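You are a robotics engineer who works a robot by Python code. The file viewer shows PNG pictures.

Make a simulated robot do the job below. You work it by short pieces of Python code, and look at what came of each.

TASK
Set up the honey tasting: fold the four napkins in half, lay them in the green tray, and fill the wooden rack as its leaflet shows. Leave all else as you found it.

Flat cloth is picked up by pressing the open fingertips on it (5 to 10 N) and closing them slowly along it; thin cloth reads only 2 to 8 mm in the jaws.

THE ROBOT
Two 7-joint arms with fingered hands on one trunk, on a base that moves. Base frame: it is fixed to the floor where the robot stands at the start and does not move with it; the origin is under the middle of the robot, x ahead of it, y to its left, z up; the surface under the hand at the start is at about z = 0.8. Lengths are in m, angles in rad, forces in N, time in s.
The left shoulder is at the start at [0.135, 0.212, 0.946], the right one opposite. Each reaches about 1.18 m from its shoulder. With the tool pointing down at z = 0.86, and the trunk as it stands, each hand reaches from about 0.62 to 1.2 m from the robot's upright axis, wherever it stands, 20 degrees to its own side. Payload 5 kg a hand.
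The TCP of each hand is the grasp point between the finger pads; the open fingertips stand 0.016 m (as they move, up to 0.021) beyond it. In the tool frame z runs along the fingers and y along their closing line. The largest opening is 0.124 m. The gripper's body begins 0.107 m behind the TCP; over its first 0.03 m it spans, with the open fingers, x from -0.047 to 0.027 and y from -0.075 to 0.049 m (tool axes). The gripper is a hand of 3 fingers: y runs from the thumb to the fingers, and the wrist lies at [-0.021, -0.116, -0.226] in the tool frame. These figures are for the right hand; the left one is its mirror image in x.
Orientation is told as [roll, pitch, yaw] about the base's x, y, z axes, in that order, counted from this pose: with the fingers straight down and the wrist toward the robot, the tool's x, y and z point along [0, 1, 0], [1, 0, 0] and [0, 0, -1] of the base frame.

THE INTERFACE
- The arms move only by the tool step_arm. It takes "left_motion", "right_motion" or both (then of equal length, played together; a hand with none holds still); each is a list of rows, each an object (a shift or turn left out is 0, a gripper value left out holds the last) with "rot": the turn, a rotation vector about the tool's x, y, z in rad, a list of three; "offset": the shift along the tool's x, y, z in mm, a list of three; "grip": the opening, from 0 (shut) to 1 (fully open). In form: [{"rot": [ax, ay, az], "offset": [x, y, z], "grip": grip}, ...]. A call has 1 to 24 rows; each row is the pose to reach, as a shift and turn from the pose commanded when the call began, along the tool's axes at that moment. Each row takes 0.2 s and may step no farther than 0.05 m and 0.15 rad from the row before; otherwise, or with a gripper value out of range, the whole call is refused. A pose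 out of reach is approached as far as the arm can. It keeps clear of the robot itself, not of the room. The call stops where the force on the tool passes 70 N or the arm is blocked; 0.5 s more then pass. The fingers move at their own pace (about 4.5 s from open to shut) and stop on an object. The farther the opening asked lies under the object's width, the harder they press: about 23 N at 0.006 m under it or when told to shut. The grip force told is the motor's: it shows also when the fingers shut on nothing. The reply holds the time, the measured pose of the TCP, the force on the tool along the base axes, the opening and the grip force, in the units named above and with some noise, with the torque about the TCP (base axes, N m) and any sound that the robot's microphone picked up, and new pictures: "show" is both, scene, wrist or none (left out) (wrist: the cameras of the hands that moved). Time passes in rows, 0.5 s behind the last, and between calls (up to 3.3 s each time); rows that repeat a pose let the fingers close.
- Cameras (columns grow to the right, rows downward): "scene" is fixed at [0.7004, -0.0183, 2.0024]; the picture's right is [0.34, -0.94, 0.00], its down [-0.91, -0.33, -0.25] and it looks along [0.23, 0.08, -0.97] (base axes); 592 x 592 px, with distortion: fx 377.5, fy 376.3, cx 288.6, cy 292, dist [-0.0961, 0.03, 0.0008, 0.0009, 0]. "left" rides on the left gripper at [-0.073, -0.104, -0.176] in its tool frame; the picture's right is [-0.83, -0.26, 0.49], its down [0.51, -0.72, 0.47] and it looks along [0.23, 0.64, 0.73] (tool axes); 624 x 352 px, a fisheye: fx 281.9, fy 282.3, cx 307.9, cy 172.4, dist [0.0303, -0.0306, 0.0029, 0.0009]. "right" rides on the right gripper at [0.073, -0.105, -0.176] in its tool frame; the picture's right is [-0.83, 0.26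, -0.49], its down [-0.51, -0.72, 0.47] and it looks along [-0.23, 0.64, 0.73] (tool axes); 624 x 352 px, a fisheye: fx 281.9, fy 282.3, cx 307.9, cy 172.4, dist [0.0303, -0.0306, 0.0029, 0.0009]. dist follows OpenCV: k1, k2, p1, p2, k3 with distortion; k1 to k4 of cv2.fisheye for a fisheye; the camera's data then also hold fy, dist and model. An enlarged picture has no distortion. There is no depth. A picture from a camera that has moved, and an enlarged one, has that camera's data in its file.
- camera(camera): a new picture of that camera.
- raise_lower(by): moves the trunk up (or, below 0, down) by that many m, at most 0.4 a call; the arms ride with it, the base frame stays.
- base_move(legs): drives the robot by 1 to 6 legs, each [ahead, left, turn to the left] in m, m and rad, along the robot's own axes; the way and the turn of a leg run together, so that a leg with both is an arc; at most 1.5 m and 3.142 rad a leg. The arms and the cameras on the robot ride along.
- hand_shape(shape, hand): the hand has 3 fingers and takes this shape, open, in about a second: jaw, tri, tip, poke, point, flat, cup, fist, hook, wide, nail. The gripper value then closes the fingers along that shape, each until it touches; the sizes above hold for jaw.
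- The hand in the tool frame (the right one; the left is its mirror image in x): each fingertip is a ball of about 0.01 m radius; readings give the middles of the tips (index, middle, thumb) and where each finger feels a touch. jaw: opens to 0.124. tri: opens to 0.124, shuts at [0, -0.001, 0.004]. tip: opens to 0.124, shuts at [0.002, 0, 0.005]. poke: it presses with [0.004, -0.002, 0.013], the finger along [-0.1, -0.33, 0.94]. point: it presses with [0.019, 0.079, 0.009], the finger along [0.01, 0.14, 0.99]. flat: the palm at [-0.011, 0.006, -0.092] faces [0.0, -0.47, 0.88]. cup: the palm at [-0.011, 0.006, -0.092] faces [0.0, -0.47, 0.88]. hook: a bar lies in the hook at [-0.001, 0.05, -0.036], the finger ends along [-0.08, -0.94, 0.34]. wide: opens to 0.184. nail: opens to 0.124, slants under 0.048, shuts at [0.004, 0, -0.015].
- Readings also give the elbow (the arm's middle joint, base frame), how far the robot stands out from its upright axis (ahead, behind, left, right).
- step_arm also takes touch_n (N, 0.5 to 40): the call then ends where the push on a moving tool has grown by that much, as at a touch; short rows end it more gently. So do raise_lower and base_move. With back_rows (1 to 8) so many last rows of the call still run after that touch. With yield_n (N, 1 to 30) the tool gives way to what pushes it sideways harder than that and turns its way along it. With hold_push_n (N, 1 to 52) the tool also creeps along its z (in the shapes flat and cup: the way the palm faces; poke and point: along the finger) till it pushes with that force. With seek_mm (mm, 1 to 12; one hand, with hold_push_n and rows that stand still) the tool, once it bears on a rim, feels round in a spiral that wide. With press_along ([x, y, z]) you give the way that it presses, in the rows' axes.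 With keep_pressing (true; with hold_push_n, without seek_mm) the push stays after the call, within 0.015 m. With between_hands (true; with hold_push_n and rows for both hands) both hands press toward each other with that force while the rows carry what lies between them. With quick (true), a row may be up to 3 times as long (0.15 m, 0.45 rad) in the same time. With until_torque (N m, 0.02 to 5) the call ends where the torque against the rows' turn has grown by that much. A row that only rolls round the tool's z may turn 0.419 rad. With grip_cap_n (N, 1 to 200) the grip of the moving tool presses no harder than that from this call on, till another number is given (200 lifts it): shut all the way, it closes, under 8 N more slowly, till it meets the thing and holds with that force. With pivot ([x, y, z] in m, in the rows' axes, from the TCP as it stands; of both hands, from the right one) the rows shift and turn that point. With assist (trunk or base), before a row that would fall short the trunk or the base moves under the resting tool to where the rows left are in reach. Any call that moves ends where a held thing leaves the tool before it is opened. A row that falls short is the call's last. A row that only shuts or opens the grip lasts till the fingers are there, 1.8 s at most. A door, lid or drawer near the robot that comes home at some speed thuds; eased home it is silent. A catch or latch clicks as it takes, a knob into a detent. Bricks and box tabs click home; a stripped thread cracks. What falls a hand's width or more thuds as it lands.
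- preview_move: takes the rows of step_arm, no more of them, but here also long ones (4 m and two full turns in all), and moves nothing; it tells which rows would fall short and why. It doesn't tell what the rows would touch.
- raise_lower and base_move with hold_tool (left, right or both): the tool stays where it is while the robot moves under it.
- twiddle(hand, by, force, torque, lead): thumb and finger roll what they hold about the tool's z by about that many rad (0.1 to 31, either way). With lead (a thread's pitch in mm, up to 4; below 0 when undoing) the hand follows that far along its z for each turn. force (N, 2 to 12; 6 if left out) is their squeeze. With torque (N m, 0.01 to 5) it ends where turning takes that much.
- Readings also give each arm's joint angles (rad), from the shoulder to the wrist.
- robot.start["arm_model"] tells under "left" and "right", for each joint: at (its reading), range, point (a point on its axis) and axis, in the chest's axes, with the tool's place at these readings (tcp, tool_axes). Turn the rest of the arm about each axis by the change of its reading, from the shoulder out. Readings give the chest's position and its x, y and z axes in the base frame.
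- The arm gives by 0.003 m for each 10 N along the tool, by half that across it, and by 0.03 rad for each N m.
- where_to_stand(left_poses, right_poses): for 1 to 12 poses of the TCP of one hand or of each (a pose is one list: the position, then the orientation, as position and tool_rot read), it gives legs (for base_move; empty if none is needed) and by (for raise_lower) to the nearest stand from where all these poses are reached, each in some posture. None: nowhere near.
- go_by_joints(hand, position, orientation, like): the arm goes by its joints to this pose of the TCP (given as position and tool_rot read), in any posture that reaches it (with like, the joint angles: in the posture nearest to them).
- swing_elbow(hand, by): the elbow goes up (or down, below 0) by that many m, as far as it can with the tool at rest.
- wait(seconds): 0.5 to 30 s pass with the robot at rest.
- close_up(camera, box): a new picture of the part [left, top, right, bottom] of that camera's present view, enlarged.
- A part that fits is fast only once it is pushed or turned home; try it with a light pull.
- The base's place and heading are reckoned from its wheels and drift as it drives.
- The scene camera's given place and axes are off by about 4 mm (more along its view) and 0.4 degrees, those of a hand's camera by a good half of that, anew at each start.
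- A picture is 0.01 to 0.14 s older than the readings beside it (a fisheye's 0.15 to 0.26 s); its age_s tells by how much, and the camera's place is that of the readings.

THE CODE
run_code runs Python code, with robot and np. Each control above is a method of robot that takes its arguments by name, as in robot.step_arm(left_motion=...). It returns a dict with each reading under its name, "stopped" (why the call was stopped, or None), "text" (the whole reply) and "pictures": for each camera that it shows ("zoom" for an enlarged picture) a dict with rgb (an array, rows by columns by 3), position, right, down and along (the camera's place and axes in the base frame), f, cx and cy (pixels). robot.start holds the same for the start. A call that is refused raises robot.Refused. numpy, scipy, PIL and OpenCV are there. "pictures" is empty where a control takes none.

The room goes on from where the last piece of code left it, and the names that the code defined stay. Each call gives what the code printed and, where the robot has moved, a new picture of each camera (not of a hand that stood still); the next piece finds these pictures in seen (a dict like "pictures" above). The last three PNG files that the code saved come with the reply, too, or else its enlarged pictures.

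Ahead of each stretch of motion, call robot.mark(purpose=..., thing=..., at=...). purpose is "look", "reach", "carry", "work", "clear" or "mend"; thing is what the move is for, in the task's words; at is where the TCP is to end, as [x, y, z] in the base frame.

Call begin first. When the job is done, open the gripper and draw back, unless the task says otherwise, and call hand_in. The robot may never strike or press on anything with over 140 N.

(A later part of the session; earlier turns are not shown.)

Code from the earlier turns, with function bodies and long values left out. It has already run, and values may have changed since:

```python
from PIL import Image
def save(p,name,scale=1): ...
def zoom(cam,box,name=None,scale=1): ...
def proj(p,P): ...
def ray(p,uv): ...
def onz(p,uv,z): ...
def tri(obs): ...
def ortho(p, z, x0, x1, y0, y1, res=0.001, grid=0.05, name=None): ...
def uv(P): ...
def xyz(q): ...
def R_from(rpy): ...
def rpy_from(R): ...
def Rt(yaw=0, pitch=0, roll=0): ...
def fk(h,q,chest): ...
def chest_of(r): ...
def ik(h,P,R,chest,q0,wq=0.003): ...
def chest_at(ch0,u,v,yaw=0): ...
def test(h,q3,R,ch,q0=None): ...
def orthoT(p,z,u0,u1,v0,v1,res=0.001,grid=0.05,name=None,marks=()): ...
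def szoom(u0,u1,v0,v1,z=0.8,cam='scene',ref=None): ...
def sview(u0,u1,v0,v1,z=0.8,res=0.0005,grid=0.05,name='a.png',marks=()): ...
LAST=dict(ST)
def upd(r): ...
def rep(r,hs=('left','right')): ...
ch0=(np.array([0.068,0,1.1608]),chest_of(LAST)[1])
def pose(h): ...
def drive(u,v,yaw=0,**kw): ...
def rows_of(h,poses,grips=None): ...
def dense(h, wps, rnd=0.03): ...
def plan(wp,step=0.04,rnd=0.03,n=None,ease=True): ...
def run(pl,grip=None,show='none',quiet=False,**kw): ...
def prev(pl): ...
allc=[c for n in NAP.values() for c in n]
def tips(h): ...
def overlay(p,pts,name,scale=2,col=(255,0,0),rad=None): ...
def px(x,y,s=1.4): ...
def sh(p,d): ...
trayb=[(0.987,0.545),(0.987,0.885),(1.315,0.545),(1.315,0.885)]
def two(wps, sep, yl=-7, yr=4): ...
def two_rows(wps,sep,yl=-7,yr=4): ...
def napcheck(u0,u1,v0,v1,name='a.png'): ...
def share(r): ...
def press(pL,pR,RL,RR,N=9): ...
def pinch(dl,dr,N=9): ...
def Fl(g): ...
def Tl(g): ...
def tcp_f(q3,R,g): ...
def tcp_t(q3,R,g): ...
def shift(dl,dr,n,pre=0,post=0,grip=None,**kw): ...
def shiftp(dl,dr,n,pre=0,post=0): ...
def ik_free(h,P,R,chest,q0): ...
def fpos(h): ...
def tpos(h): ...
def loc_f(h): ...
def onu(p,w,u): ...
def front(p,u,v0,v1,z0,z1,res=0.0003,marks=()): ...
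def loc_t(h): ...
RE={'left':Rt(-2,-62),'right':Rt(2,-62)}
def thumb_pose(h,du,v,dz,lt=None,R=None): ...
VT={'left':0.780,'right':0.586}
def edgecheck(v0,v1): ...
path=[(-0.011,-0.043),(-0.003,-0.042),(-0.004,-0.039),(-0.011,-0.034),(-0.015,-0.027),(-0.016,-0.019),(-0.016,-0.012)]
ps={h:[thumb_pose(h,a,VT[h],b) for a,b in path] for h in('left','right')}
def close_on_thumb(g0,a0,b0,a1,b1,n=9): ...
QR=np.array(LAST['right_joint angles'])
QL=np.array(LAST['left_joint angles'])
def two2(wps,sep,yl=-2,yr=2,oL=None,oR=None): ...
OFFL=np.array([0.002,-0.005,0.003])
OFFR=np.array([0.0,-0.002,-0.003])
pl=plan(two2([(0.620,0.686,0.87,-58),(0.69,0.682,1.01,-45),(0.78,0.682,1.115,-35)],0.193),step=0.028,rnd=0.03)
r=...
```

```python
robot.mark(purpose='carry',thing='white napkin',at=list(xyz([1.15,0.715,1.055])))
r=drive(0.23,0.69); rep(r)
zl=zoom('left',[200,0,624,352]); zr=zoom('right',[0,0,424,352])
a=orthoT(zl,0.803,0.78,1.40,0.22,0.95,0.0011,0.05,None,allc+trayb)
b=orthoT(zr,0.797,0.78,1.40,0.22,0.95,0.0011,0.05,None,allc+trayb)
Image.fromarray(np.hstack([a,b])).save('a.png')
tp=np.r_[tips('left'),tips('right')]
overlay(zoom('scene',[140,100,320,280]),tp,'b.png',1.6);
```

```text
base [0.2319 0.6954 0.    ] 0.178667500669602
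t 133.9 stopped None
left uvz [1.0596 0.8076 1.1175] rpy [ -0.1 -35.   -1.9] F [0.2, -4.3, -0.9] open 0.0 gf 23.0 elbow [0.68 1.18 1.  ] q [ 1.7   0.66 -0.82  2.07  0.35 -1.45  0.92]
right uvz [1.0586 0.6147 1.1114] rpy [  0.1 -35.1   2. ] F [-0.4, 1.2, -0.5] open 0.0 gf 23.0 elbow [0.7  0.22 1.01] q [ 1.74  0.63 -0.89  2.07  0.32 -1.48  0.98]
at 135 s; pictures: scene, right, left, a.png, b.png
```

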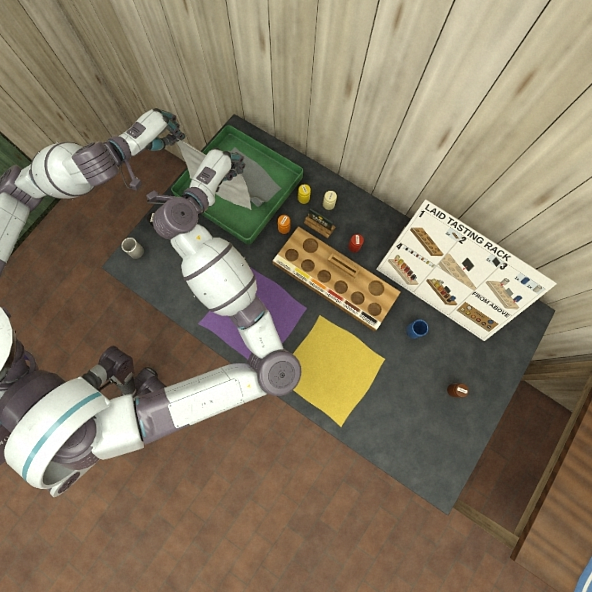

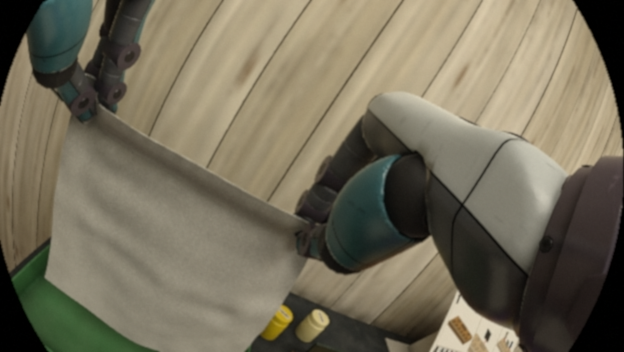

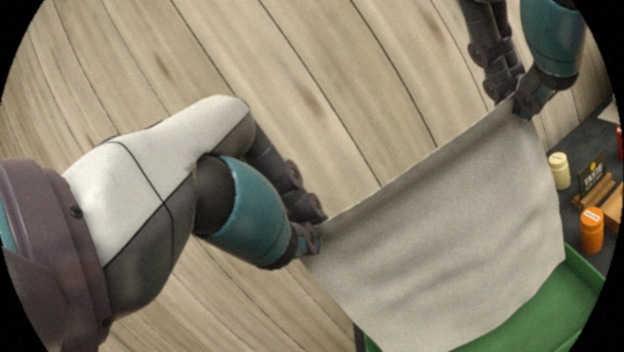

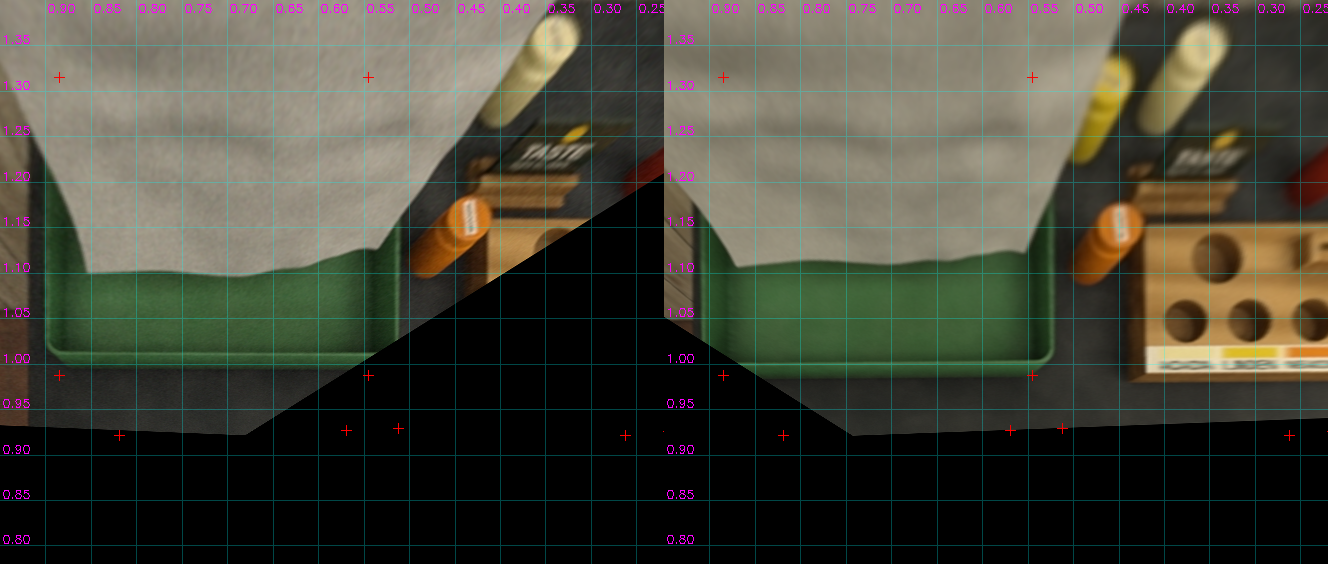

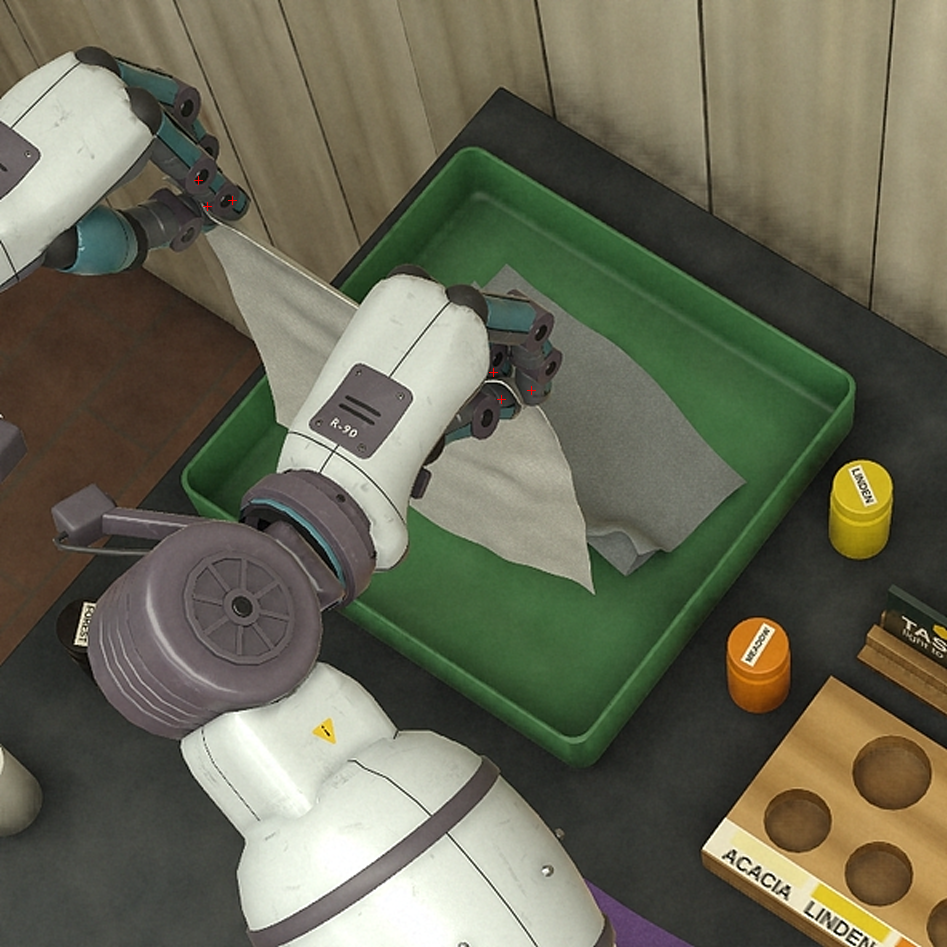

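```python
OFFL=np.array([0.008,-0.005,0.003]); OFFR=np.array([-0.001,-0.003,-0.003])
robot.mark(purpose='work',thing='white napkin',at=list(xyz([1.12,0.715,0.83])))
pl=plan(two2([(1.12,0.715,1.085,-34),(1.14,0.715,1.052,-33),(1.112,0.715,1.027,-30),(1.008,0.715,0.922,-8)],0.191),step=0.017,rnd=0.012)
print(len(pl['left'])); r=prev(pl)
def traycheck(name='a.png',u0=0.97,u1=1.33):
    zl=zoom('left',[230,30,600,352]); zr=zoom('right',[20,30,390,352])
    tp=[tuple(a[:2]) for a in uv([pose('left')[0],pose('right')[0]])]
    a=orthoT(zl,0.808,u0,u1,0.53,0.89,0.0005,0.05,None,tp)
    b=orthoT(zr,0.802,u0,u1,0.53,0.89,0.0005,0.05,None,tp)
    Image.fromarray(np.hstack([a,b])).save(name)
if 'every row is in reach' in r['text']:
    r=run(pl,show='both'); traycheck(); sview(0.97,1.33,0.53,0.89,z=0.805,name='b.png')
```

```text
21
every row is in reach
left fingertips at the last pose, as now bent (base frame): [[1.193, 0.5, 0.92], [1.2, 0.525, 0.92], [1.186, 0.516, 0.92]]
right fingertips at the last pose, as now bent (base frame): [[1.14, 0.335, 0.914], [1.137, 0.312, 0.913], [1.126, 0.327, 0.915]]
t 139.9 stopped None
left uvz [1.016  0.8065 0.9247] rpy [ 0.  -7.9 -2.2] F [0.2, -1.3, 0.1] open 0.0 gf 23.3 elbow [0.66 1.18 0.95] q [ 1.56  0.66 -0.88  2.    0.59 -1.57  0.91]
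right uvz [1.0069 0.6159 0.9185] rpy [ 0.1 -8.1  1.8] F [-0.2, 0.5, -0.3] open 0.0 gf 23.0 elbow [0.67 0.23 0.95] q [ 1.59  0.63 -0.94  2.01  0.56 -1.6   0.98]
{"left joints allow a turn about the tool's z of": [3.84, -1.92], "right joints allow a turn about the tool's z of": [1.745, -4.014]}
at 140 s; pictures: scene, right, left, a.png, b.png
```

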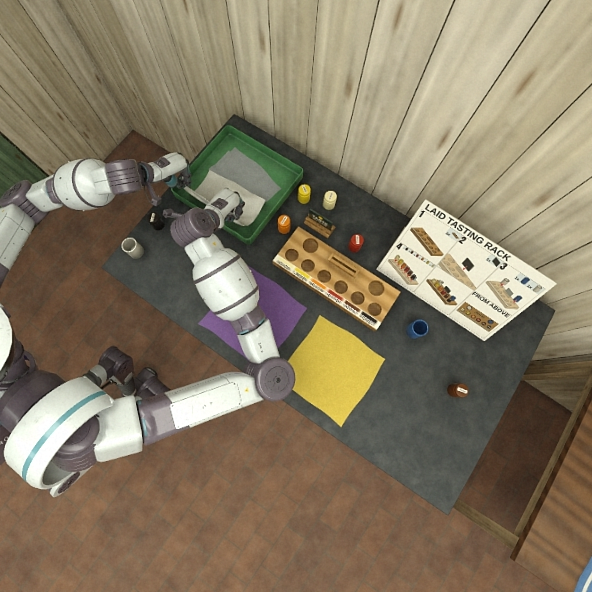

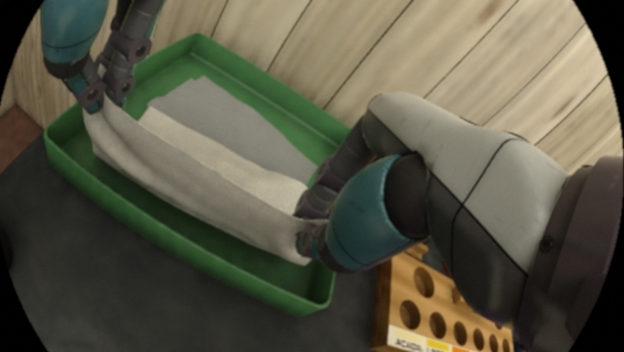

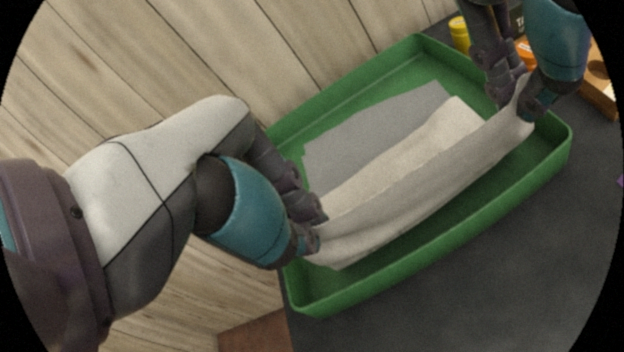

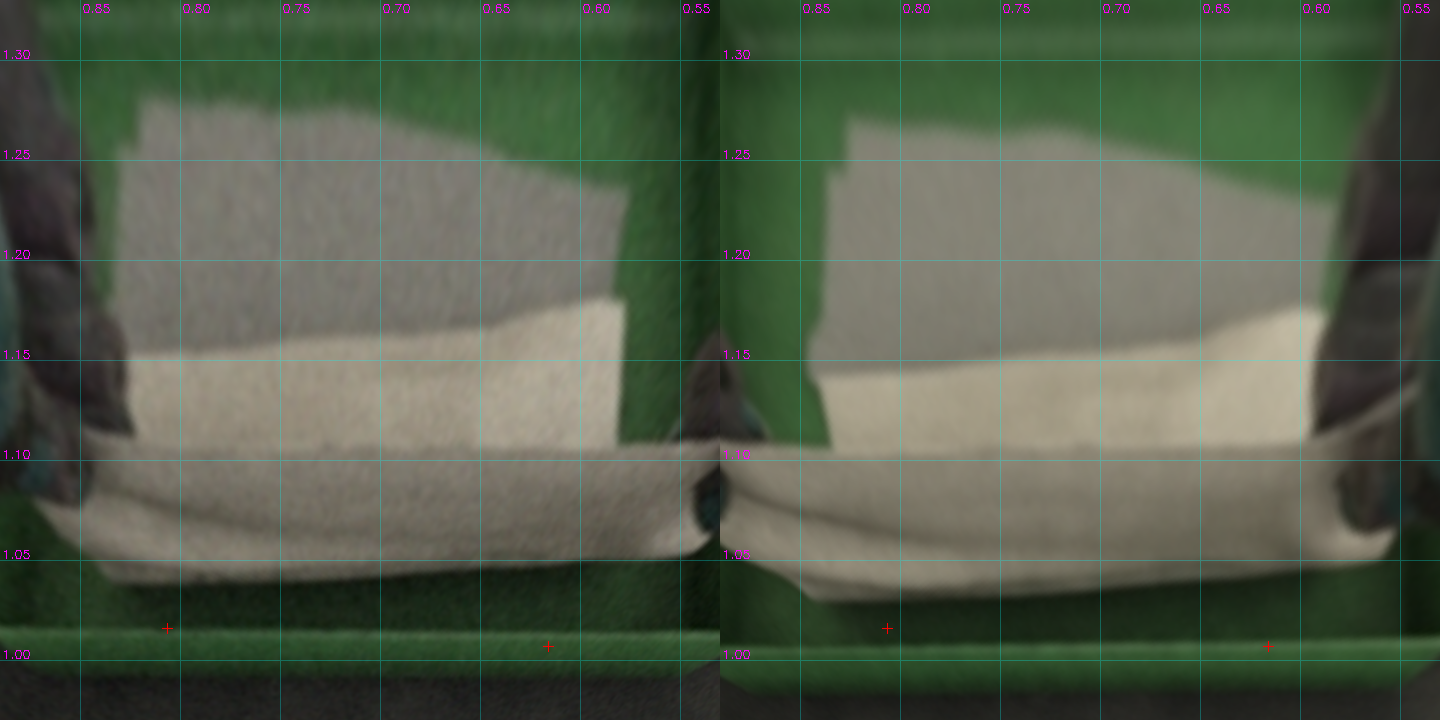

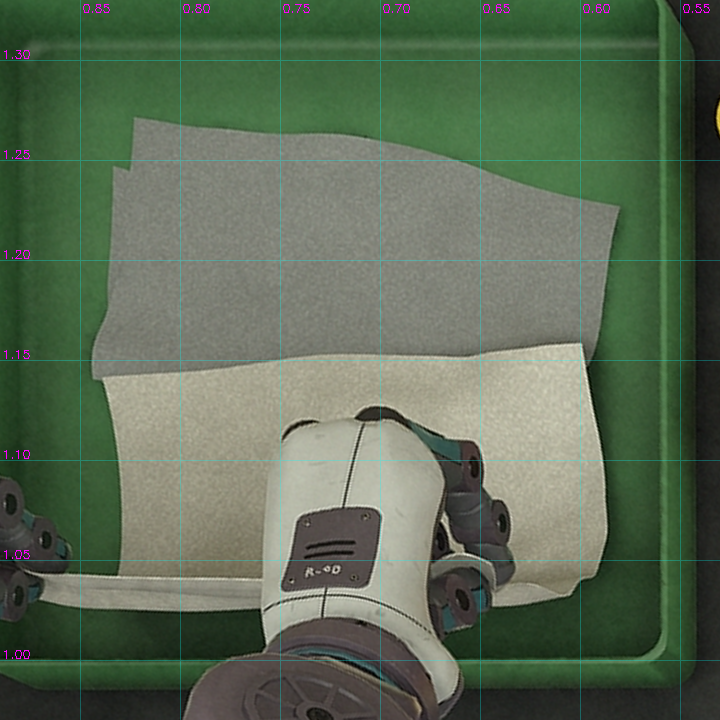

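```python
def two3(wps,sep,skew=0.0,**k):
    d=two2(wps,sep,**k)
    for h,s in(('left',-0.5),('right',0.5)):
        d[h]=[([p[0]+s*skew,p[1],p[2]],R) for p,R in d[h]]
    return d
pl=plan(two3([(1.025,0.715,0.912,3),(1.075,0.715,0.882,18),(1.12,0.715,0.84,28)],0.191,skew=0.007),n=16,rnd=0.015)
r=prev(pl)
if 'every row is in reach' in r['text']:
    r=run(pl,show='both'); traycheck(); sview(0.97,1.33,0.53,0.89,z=0.81,name='b.png')
```

```text
every row is in reach
left fingertips at the last pose, as now bent (base frame): [[1.295, 0.473, 0.837], [1.303, 0.497, 0.836], [1.29, 0.488, 0.844]]
right fingertips at the last pose, as now bent (base frame): [[1.249, 0.305, 0.83], [1.243, 0.282, 0.828], [1.238, 0.296, 0.837]]
t 143.9 stopped None
left uvz [1.1253 0.8067 0.8433] rpy [ 0.  27.8 -1.9] F [-0.3, 1.1, 1.4] open 0.0 gf 22.9 elbow [0.75 1.04 1.  ] q [ 1.76  0.34 -0.92  1.12  0.92 -1.7   0.53]
right uvz [1.1225 0.6152 0.8372] rpy [-0.1 27.9  2.1] F [-0.2, 1.2, 0.1] open 0.0 gf 22.7 elbow [0.76 0.36 1.  ] q [ 1.78  0.32 -0.97  1.12  0.94 -1.69  0.58]
{"left joints allow a turn about the tool's z of": [1.222, -0.873], "right joints allow a turn about the tool's z of": [0.873, -1.396]}
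at 144 s; pictures: scene, right, left, a.png, b.png
```

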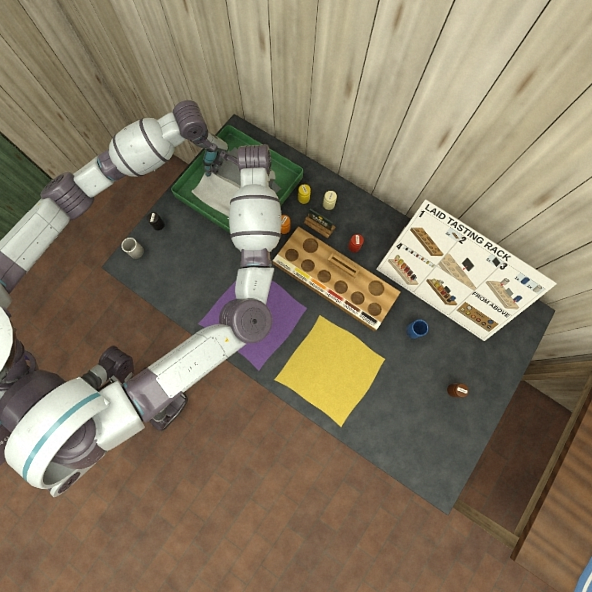

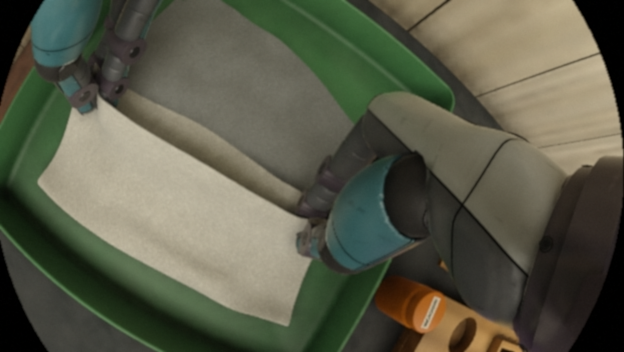

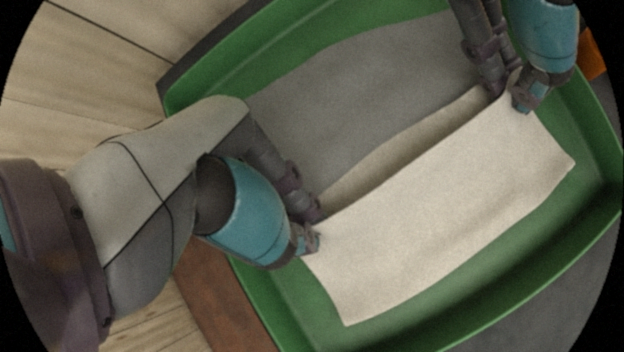

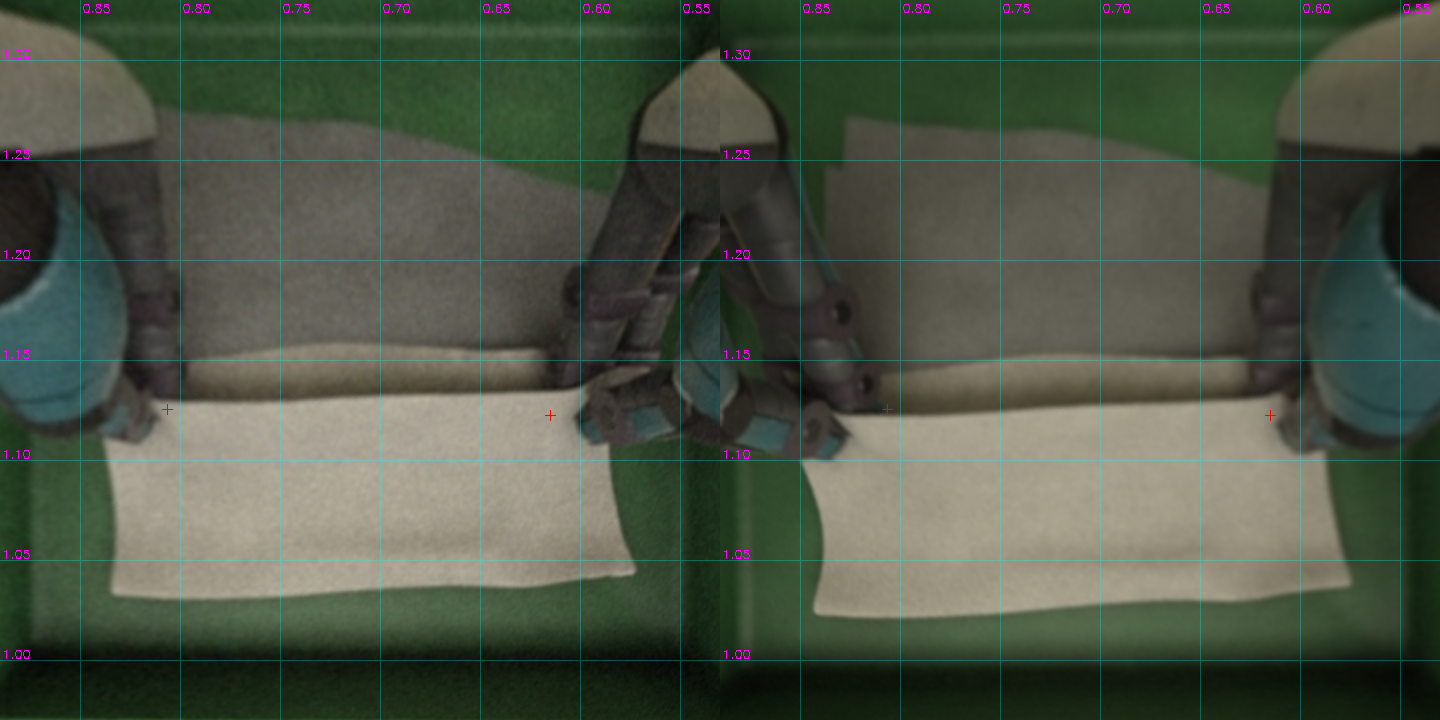

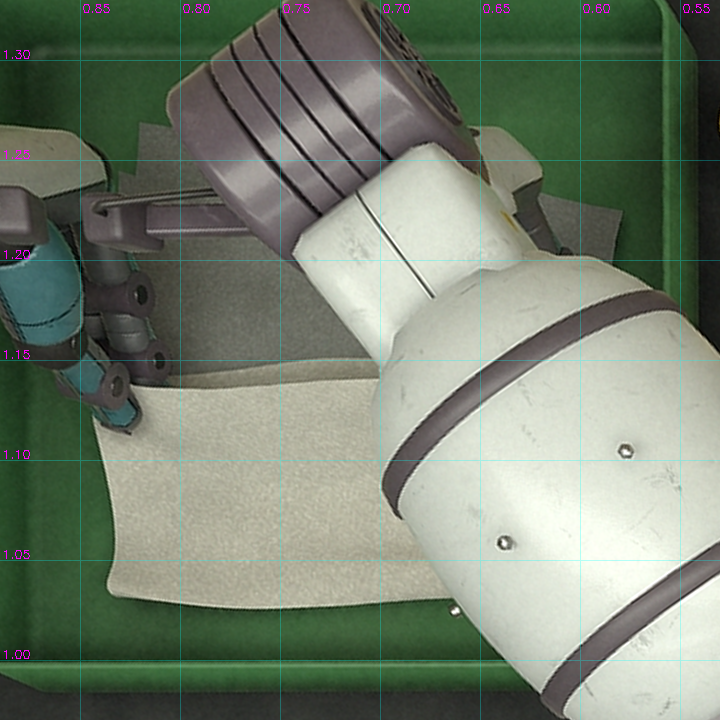

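```python
def rows3(wps,sep,skew=0.0,**k):
    d=two3(wps,sep,skew,**k); return {h:[(xyz(p),R) for p,R in d[h]] for h in d}
robot.mark(purpose='clear',thing='white napkin',at=list(xyz([1.12,0.715,0.95])))
w=[(1.124,0.715,0.837,28),(1.127,0.715,0.835,28),(1.129,0.715,0.837,26),(1.131,0.715,0.838,24),(1.134,0.715,0.839,22),(1.137,0.715,0.84,20),(1.141,0.715,0.841,18),
   (1.15,0.715,0.841,16),(1.162,0.715,0.843,14),(1.173,0.715,0.852,11),(1.178,0.715,0.872,7),(1.172,0.715,0.90,2),(1.155,0.715,0.93,-3),(1.125,0.715,0.955,-8),(1.09,0.715,0.97,-12)]
pl=rows3(w,0.191,0.007)
r=prev(pl)
if 'every row is in reach' in r['text']:
    r=run(pl,grip=[0,0]+[0.25]*6+[0.42]*7,show='both'); traycheck()
```

```text
every row is in reach
left fingertips at the last pose, as now bent (base frame): [[1.269, 0.48, 0.969], [1.277, 0.503, 0.968], [1.263, 0.496, 0.968]]
right fingertips at the last pose, as now bent (base frame): [[1.224, 0.312, 0.963], [1.22, 0.289, 0.961], [1.211, 0.304, 0.963]]
t 147.6 stopped None
left uvz [1.095  0.8066 0.9726] rpy [ -0.2 -11.9  -1.8] F [0.4, -1.2, -0.2] open 0.051 gf 0.2 elbow [0.69 1.15 0.98] q [ 1.68  0.6  -0.89  1.82  0.58 -1.48  0.84]
right uvz [1.0941 0.6151 0.9665] rpy [ -0.2 -11.9   2. ] F [0.1, -0.8, -0.4] open 0.0502 gf 0.1 elbow [0.71 0.25 0.99] q [ 1.71  0.57 -0.95  1.81  0.57 -1.5   0.9 ]
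{"left joints allow a turn about the tool's z of": [3.665, -2.094], "right joints allow a turn about the tool's z of": [2.094, -3.665]}
at 148 s; pictures: scene, right, left, a.png
```

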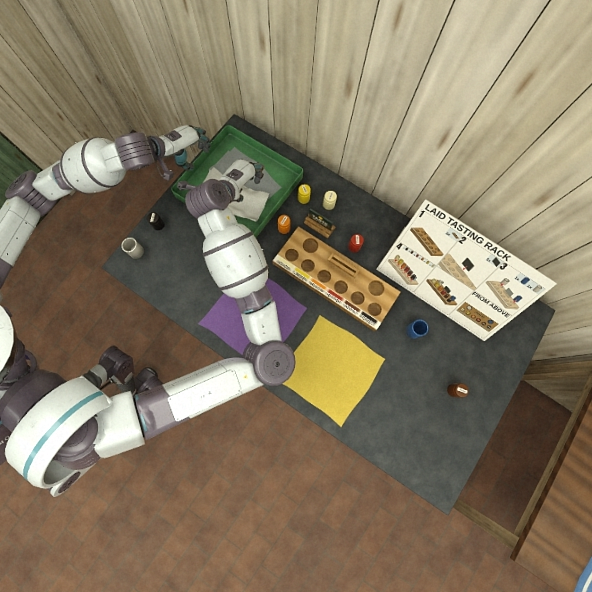

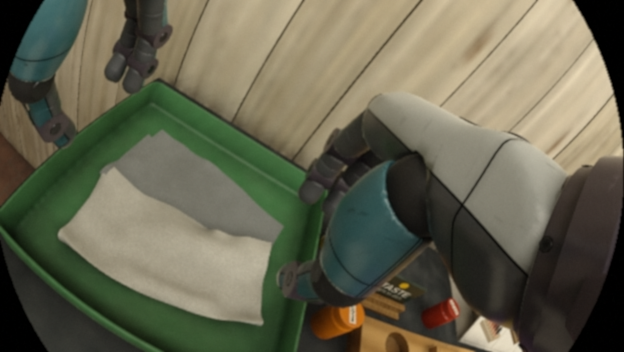

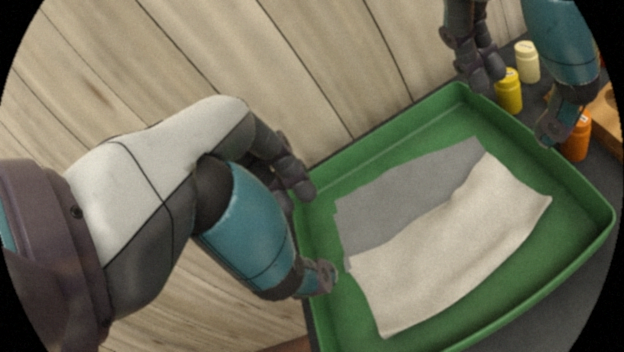

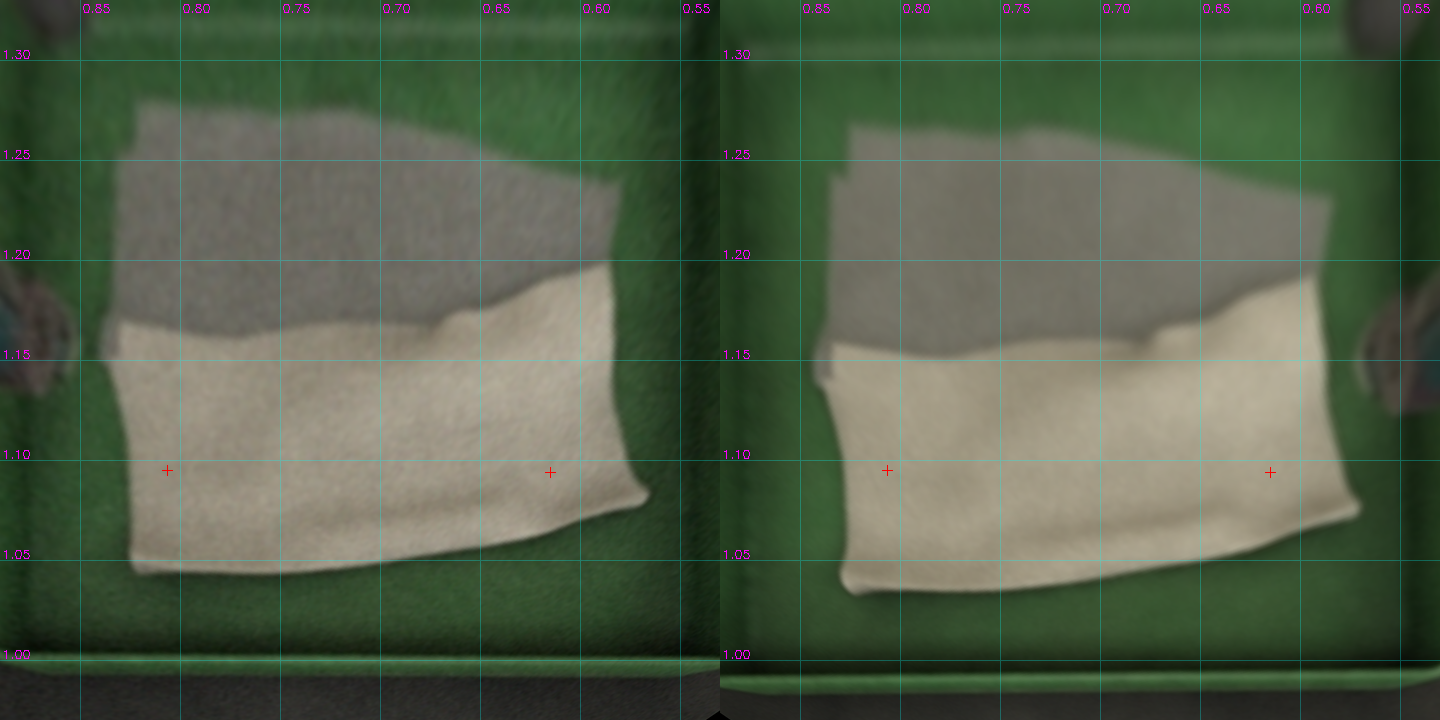

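```python
robot.mark(purpose='reach',thing='purple napkin',at=list(xyz([0.69,0.397,0.785])))
r=drive(-0.05,0.40); rep(r)
napcheck(0.60,0.98,0.21,0.58,'a.png')
sview(0.97,1.33,0.53,0.89,z=0.81,name='b.png');
```

```text
base [-0.0492  0.3971  0.    ] 0.06407594164343725
t 150.6 stopped None
left uvz [0.815  0.5069 0.9742] rpy [ -0.1 -12.   -1.8] F [-0.1, -0.8, -0.2] open 0.051 gf 0.1 elbow [0.42 0.86 0.98] q [ 1.68  0.6  -0.89  1.82  0.58 -1.48  0.84]
right uvz [0.8134 0.3155 0.968 ] rpy [ -0.1 -11.9   1.8] F [-0.5, -0.8, -0.2] open 0.0502 gf 0.0 elbow [ 0.43 -0.05  0.99] q [ 1.71  0.57 -0.95  1.81  0.57 -1.5   0.9 ]
at 151 s; pictures: scene, right, left, a.png, b.png
```

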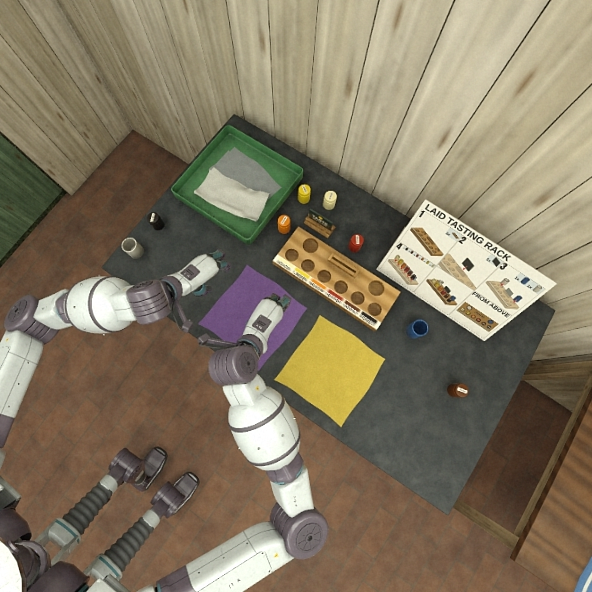

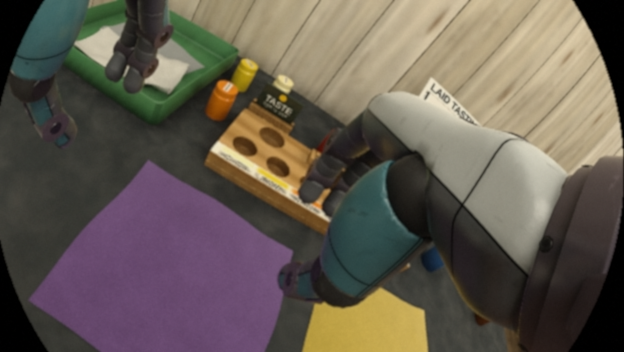

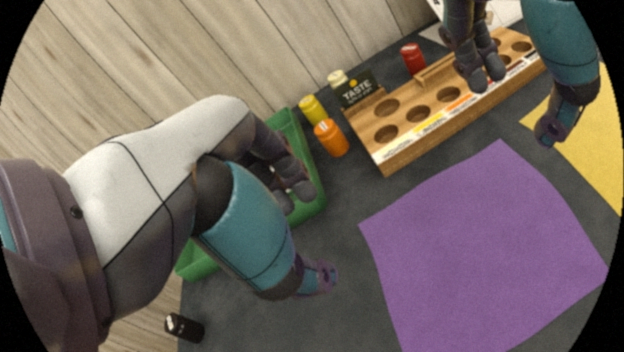

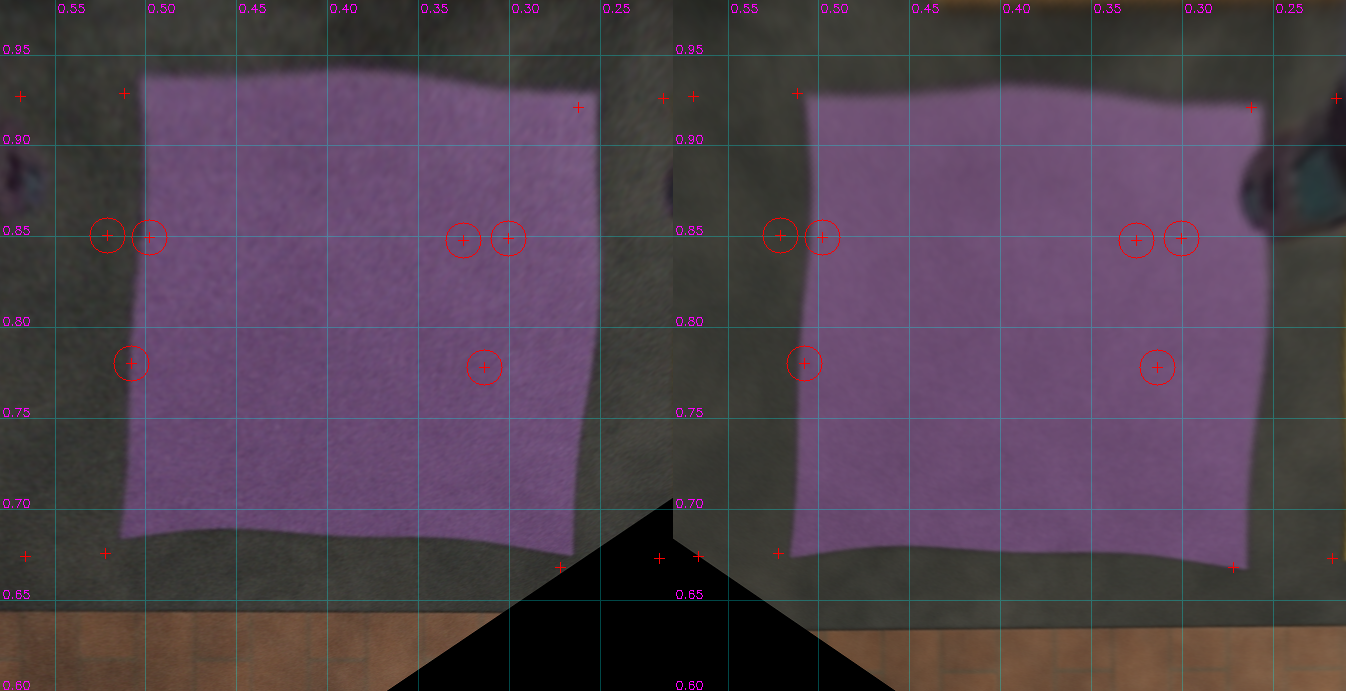

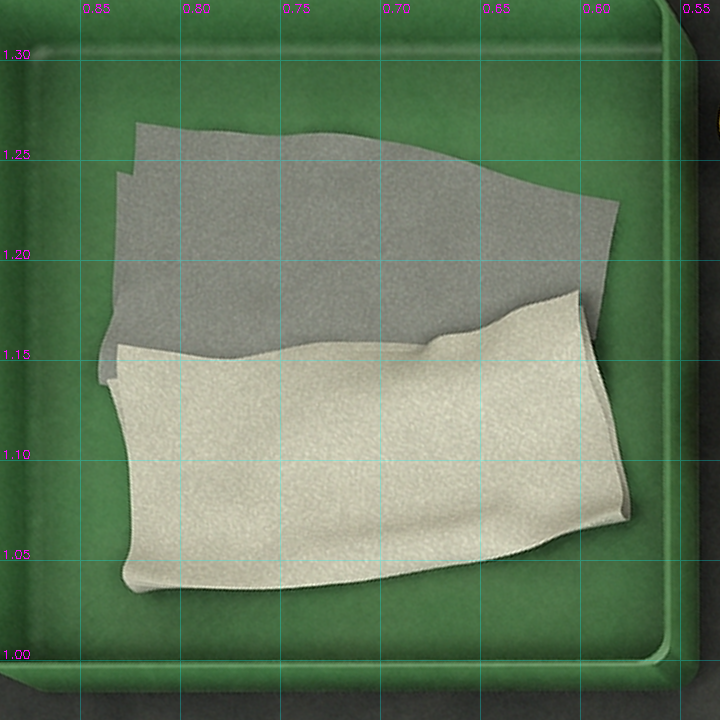

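```python
EDGE={'left':np.array([0.638,0.802]),'right':np.array([0.636,0.796])}
VT={'left':0.486,'right':0.292}
G=0.55
def finger_pose(h,du,dz,g=None,lf=None):
    R=RE[h]; lf=(Fl(g) if lf is None else lf).copy(); lf[0]=0
    return xyz([EDGE[h][0]+du,VT[h],EDGE[h][1]+dz])-R@lf,R
def approach(DU):
    wp={}
    for h,y in(('left',-2),('right',2)):
        P=uv(pose(h)[0])
        wp[h]=[([0.69,(P[1]+VT[h])/2,0.92],Rt(y,-38)),([0.595,VT[h],0.83],Rt(y,-58)),(uv(finger_pose(h,0.0,0.021,G)[0]),RE[h]),(uv(finger_pose(h,DU[h],0.020,G)[0]),RE[h])]
    return plan(wp,step=0.03,rnd=0.018)
pl=approach({'left':0.078,'right':0.069}); print(len(pl['left']))
for P,R in pl['left']: print(np.round(uv(P+R@Tl(G))[[0,2]]-EDGE['left'],3),end=' ')
r=prev(pl)
if 'every row is in reach' in r['text']:
    r=run(pl,grip=G); print(fpos('left'),fpos('right'),tpos('left'),tpos('right'))
    edgecheck(0.23,0.57)
```

```text
17
[0.127 0.155] [0.113 0.146] [0.092 0.133] [0.072 0.12 ] [0.05  0.107] [0.03  0.095] [0.012 0.078] [-0.006  0.058] [-0.023  0.037] [-0.04   0.017] [-0.056 -0.004] [-0.056 -0.027] [-0.042 -0.051] [-0.018 -0.057] [ 0.009 -0.057] [ 0.027 -0.057] [ 0.036 -0.058] every row is in reach
left fingertips at the last pose, as now bent (base frame): [[0.813, 0.275, 0.813], [0.821, 0.298, 0.813], [0.783, 0.293, 0.75]]
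right fingertips at the last pose, as now bent (base frame): [[0.756, 0.107, 0.807], [0.751, 0.083, 0.807], [0.72, 0.106, 0.744]]
t 154.5 stopped None
left uvz [0.6922 0.4883 0.7851] rpy [ -0.7 -61.9  -1.5] F [1.6, -2.3, -1.4] open 0.0673 gf 0.1 elbow [0.23 0.91 0.82] q [ 1.05  0.73 -1.13  2.04 -1.02 -1.09  1.67]
right uvz [0.6819 0.2928 0.7783] rpy [ -0.2 -61.9   2.1] F [-0.9, -1.5, -1.2] open 0.0655 gf 0.2 elbow [ 0.23 -0.13  0.84] q [ 1.08  0.78 -1.2   2.05 -1.03 -1.14  1.72]
{"left joints allow a turn about the tool's z of": [5.411, -3.142], "right joints allow a turn about the tool's z of": [3.142, -5.236]}
[0.7171 0.4912 0.8213] [0.7073 0.2903 0.8152] [0.674  0.4897 0.7433] [0.6638 0.2928 0.7368]
at 154 s; pictures: scene, right, left, a.png, b.png, c.png
```

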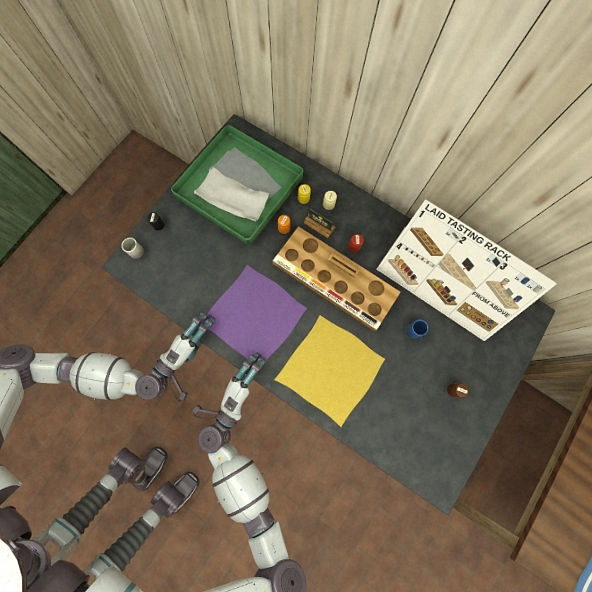

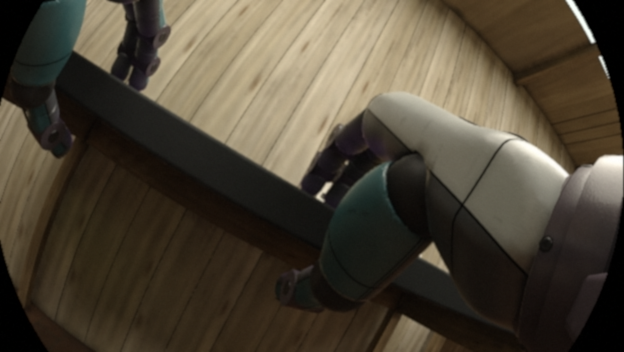

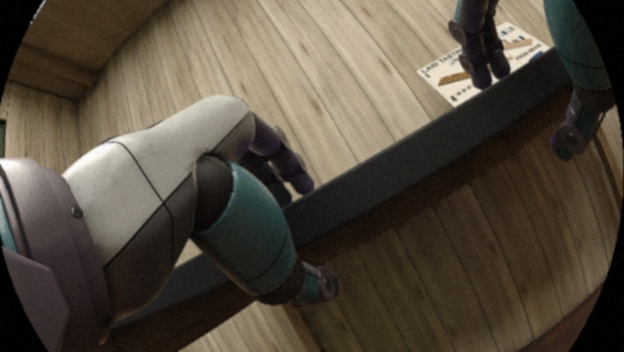

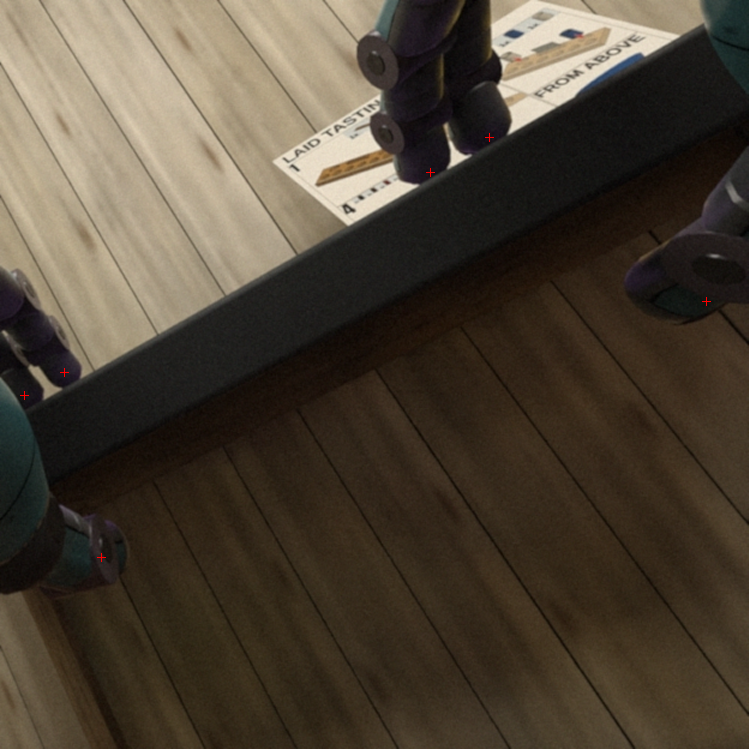

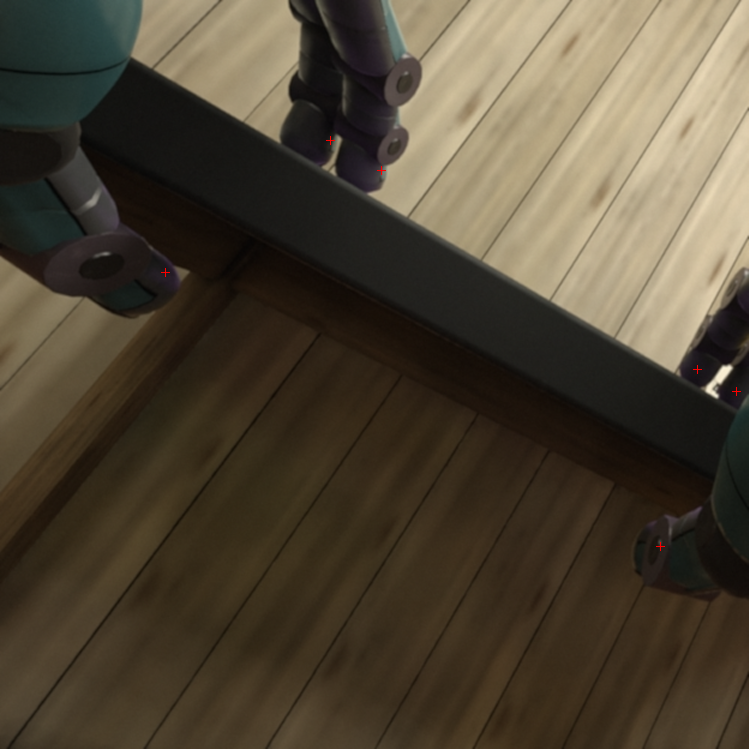

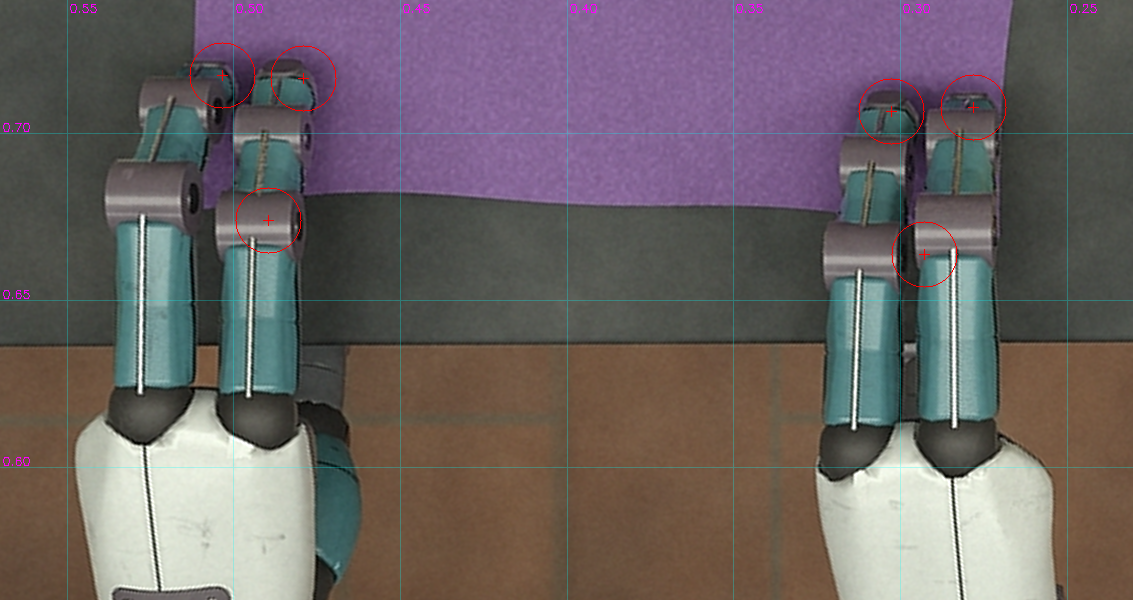

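```python
EDGE={'left':np.array([0.6415,0.802]),'right':np.array([0.640,0.796])}
robot.mark(purpose='work',thing='purple napkin',at=list(xyz([0.625,0.39,0.81])))
DOWN=[0,-float(np.sin(np.radians(62))),float(np.cos(np.radians(62)))]
def slide(dl,dr):
    ps={}
    for h,d in(('left',dl),('right',dr)):
        P,R=pose(h); ps[h]=[(P+xyz([0,0,-0.005]),R)]*4+[(P+xyz([-d*t,0,-0.005]),R) for t in (np.arange(9)+1)/9]
    r=run(ps,hold_push_n=4,press_along=DOWN); print(fpos('left'),fpos('right'),tpos('left'),tpos('right'),r['left_fingertips'],r['right_fingertips']); return r
r=slide(0.071,0.064)
edgecheck(0.23,0.57)
```

```text
t 157.5 stopped None
left uvz [0.6224 0.4884 0.7742] rpy [ -0.6 -62.2  -1.5] F [5.4, -3.7, 4.5] open 0.0684 gf 0.0 elbow [0.18 0.92 0.81] q [ 0.93  0.77 -1.13  2.14 -1.12 -1.15  1.66]
right uvz [0.6191 0.2926 0.7704] rpy [ -0.3 -62.2   2.2] F [4.4, -2.1, 5.6] open 0.0681 gf 0.1 elbow [ 0.19 -0.14  0.83] q [ 0.98  0.82 -1.2   2.15 -1.12 -1.19  1.7 ]
{'left_touch': [[-0.008, 0.0352, 0.0087], None, None], "left joints allow a turn about the tool's z of": [5.061, -3.142], "right joints allow a turn about the tool's z of": [3.142, -4.887]}
[0.6472 0.4914 0.8107] [0.6433 0.2899 0.8061] [0.6043 0.4897 0.7323] [0.6013 0.2925 0.7288] [[-0.0079, 0.0435, 0.0054], [0.0154, 0.0442, 0.0043], [0.0009, -0.0455, 0.0035]] [[0.0087, 0.0427, 0.0049], [-0.016, 0.0429, 0.0043], [0.0006, -0.0451, 0.0036]]
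at 158 s; pictures: scene, right, left, a.png, b.png, c.png
```

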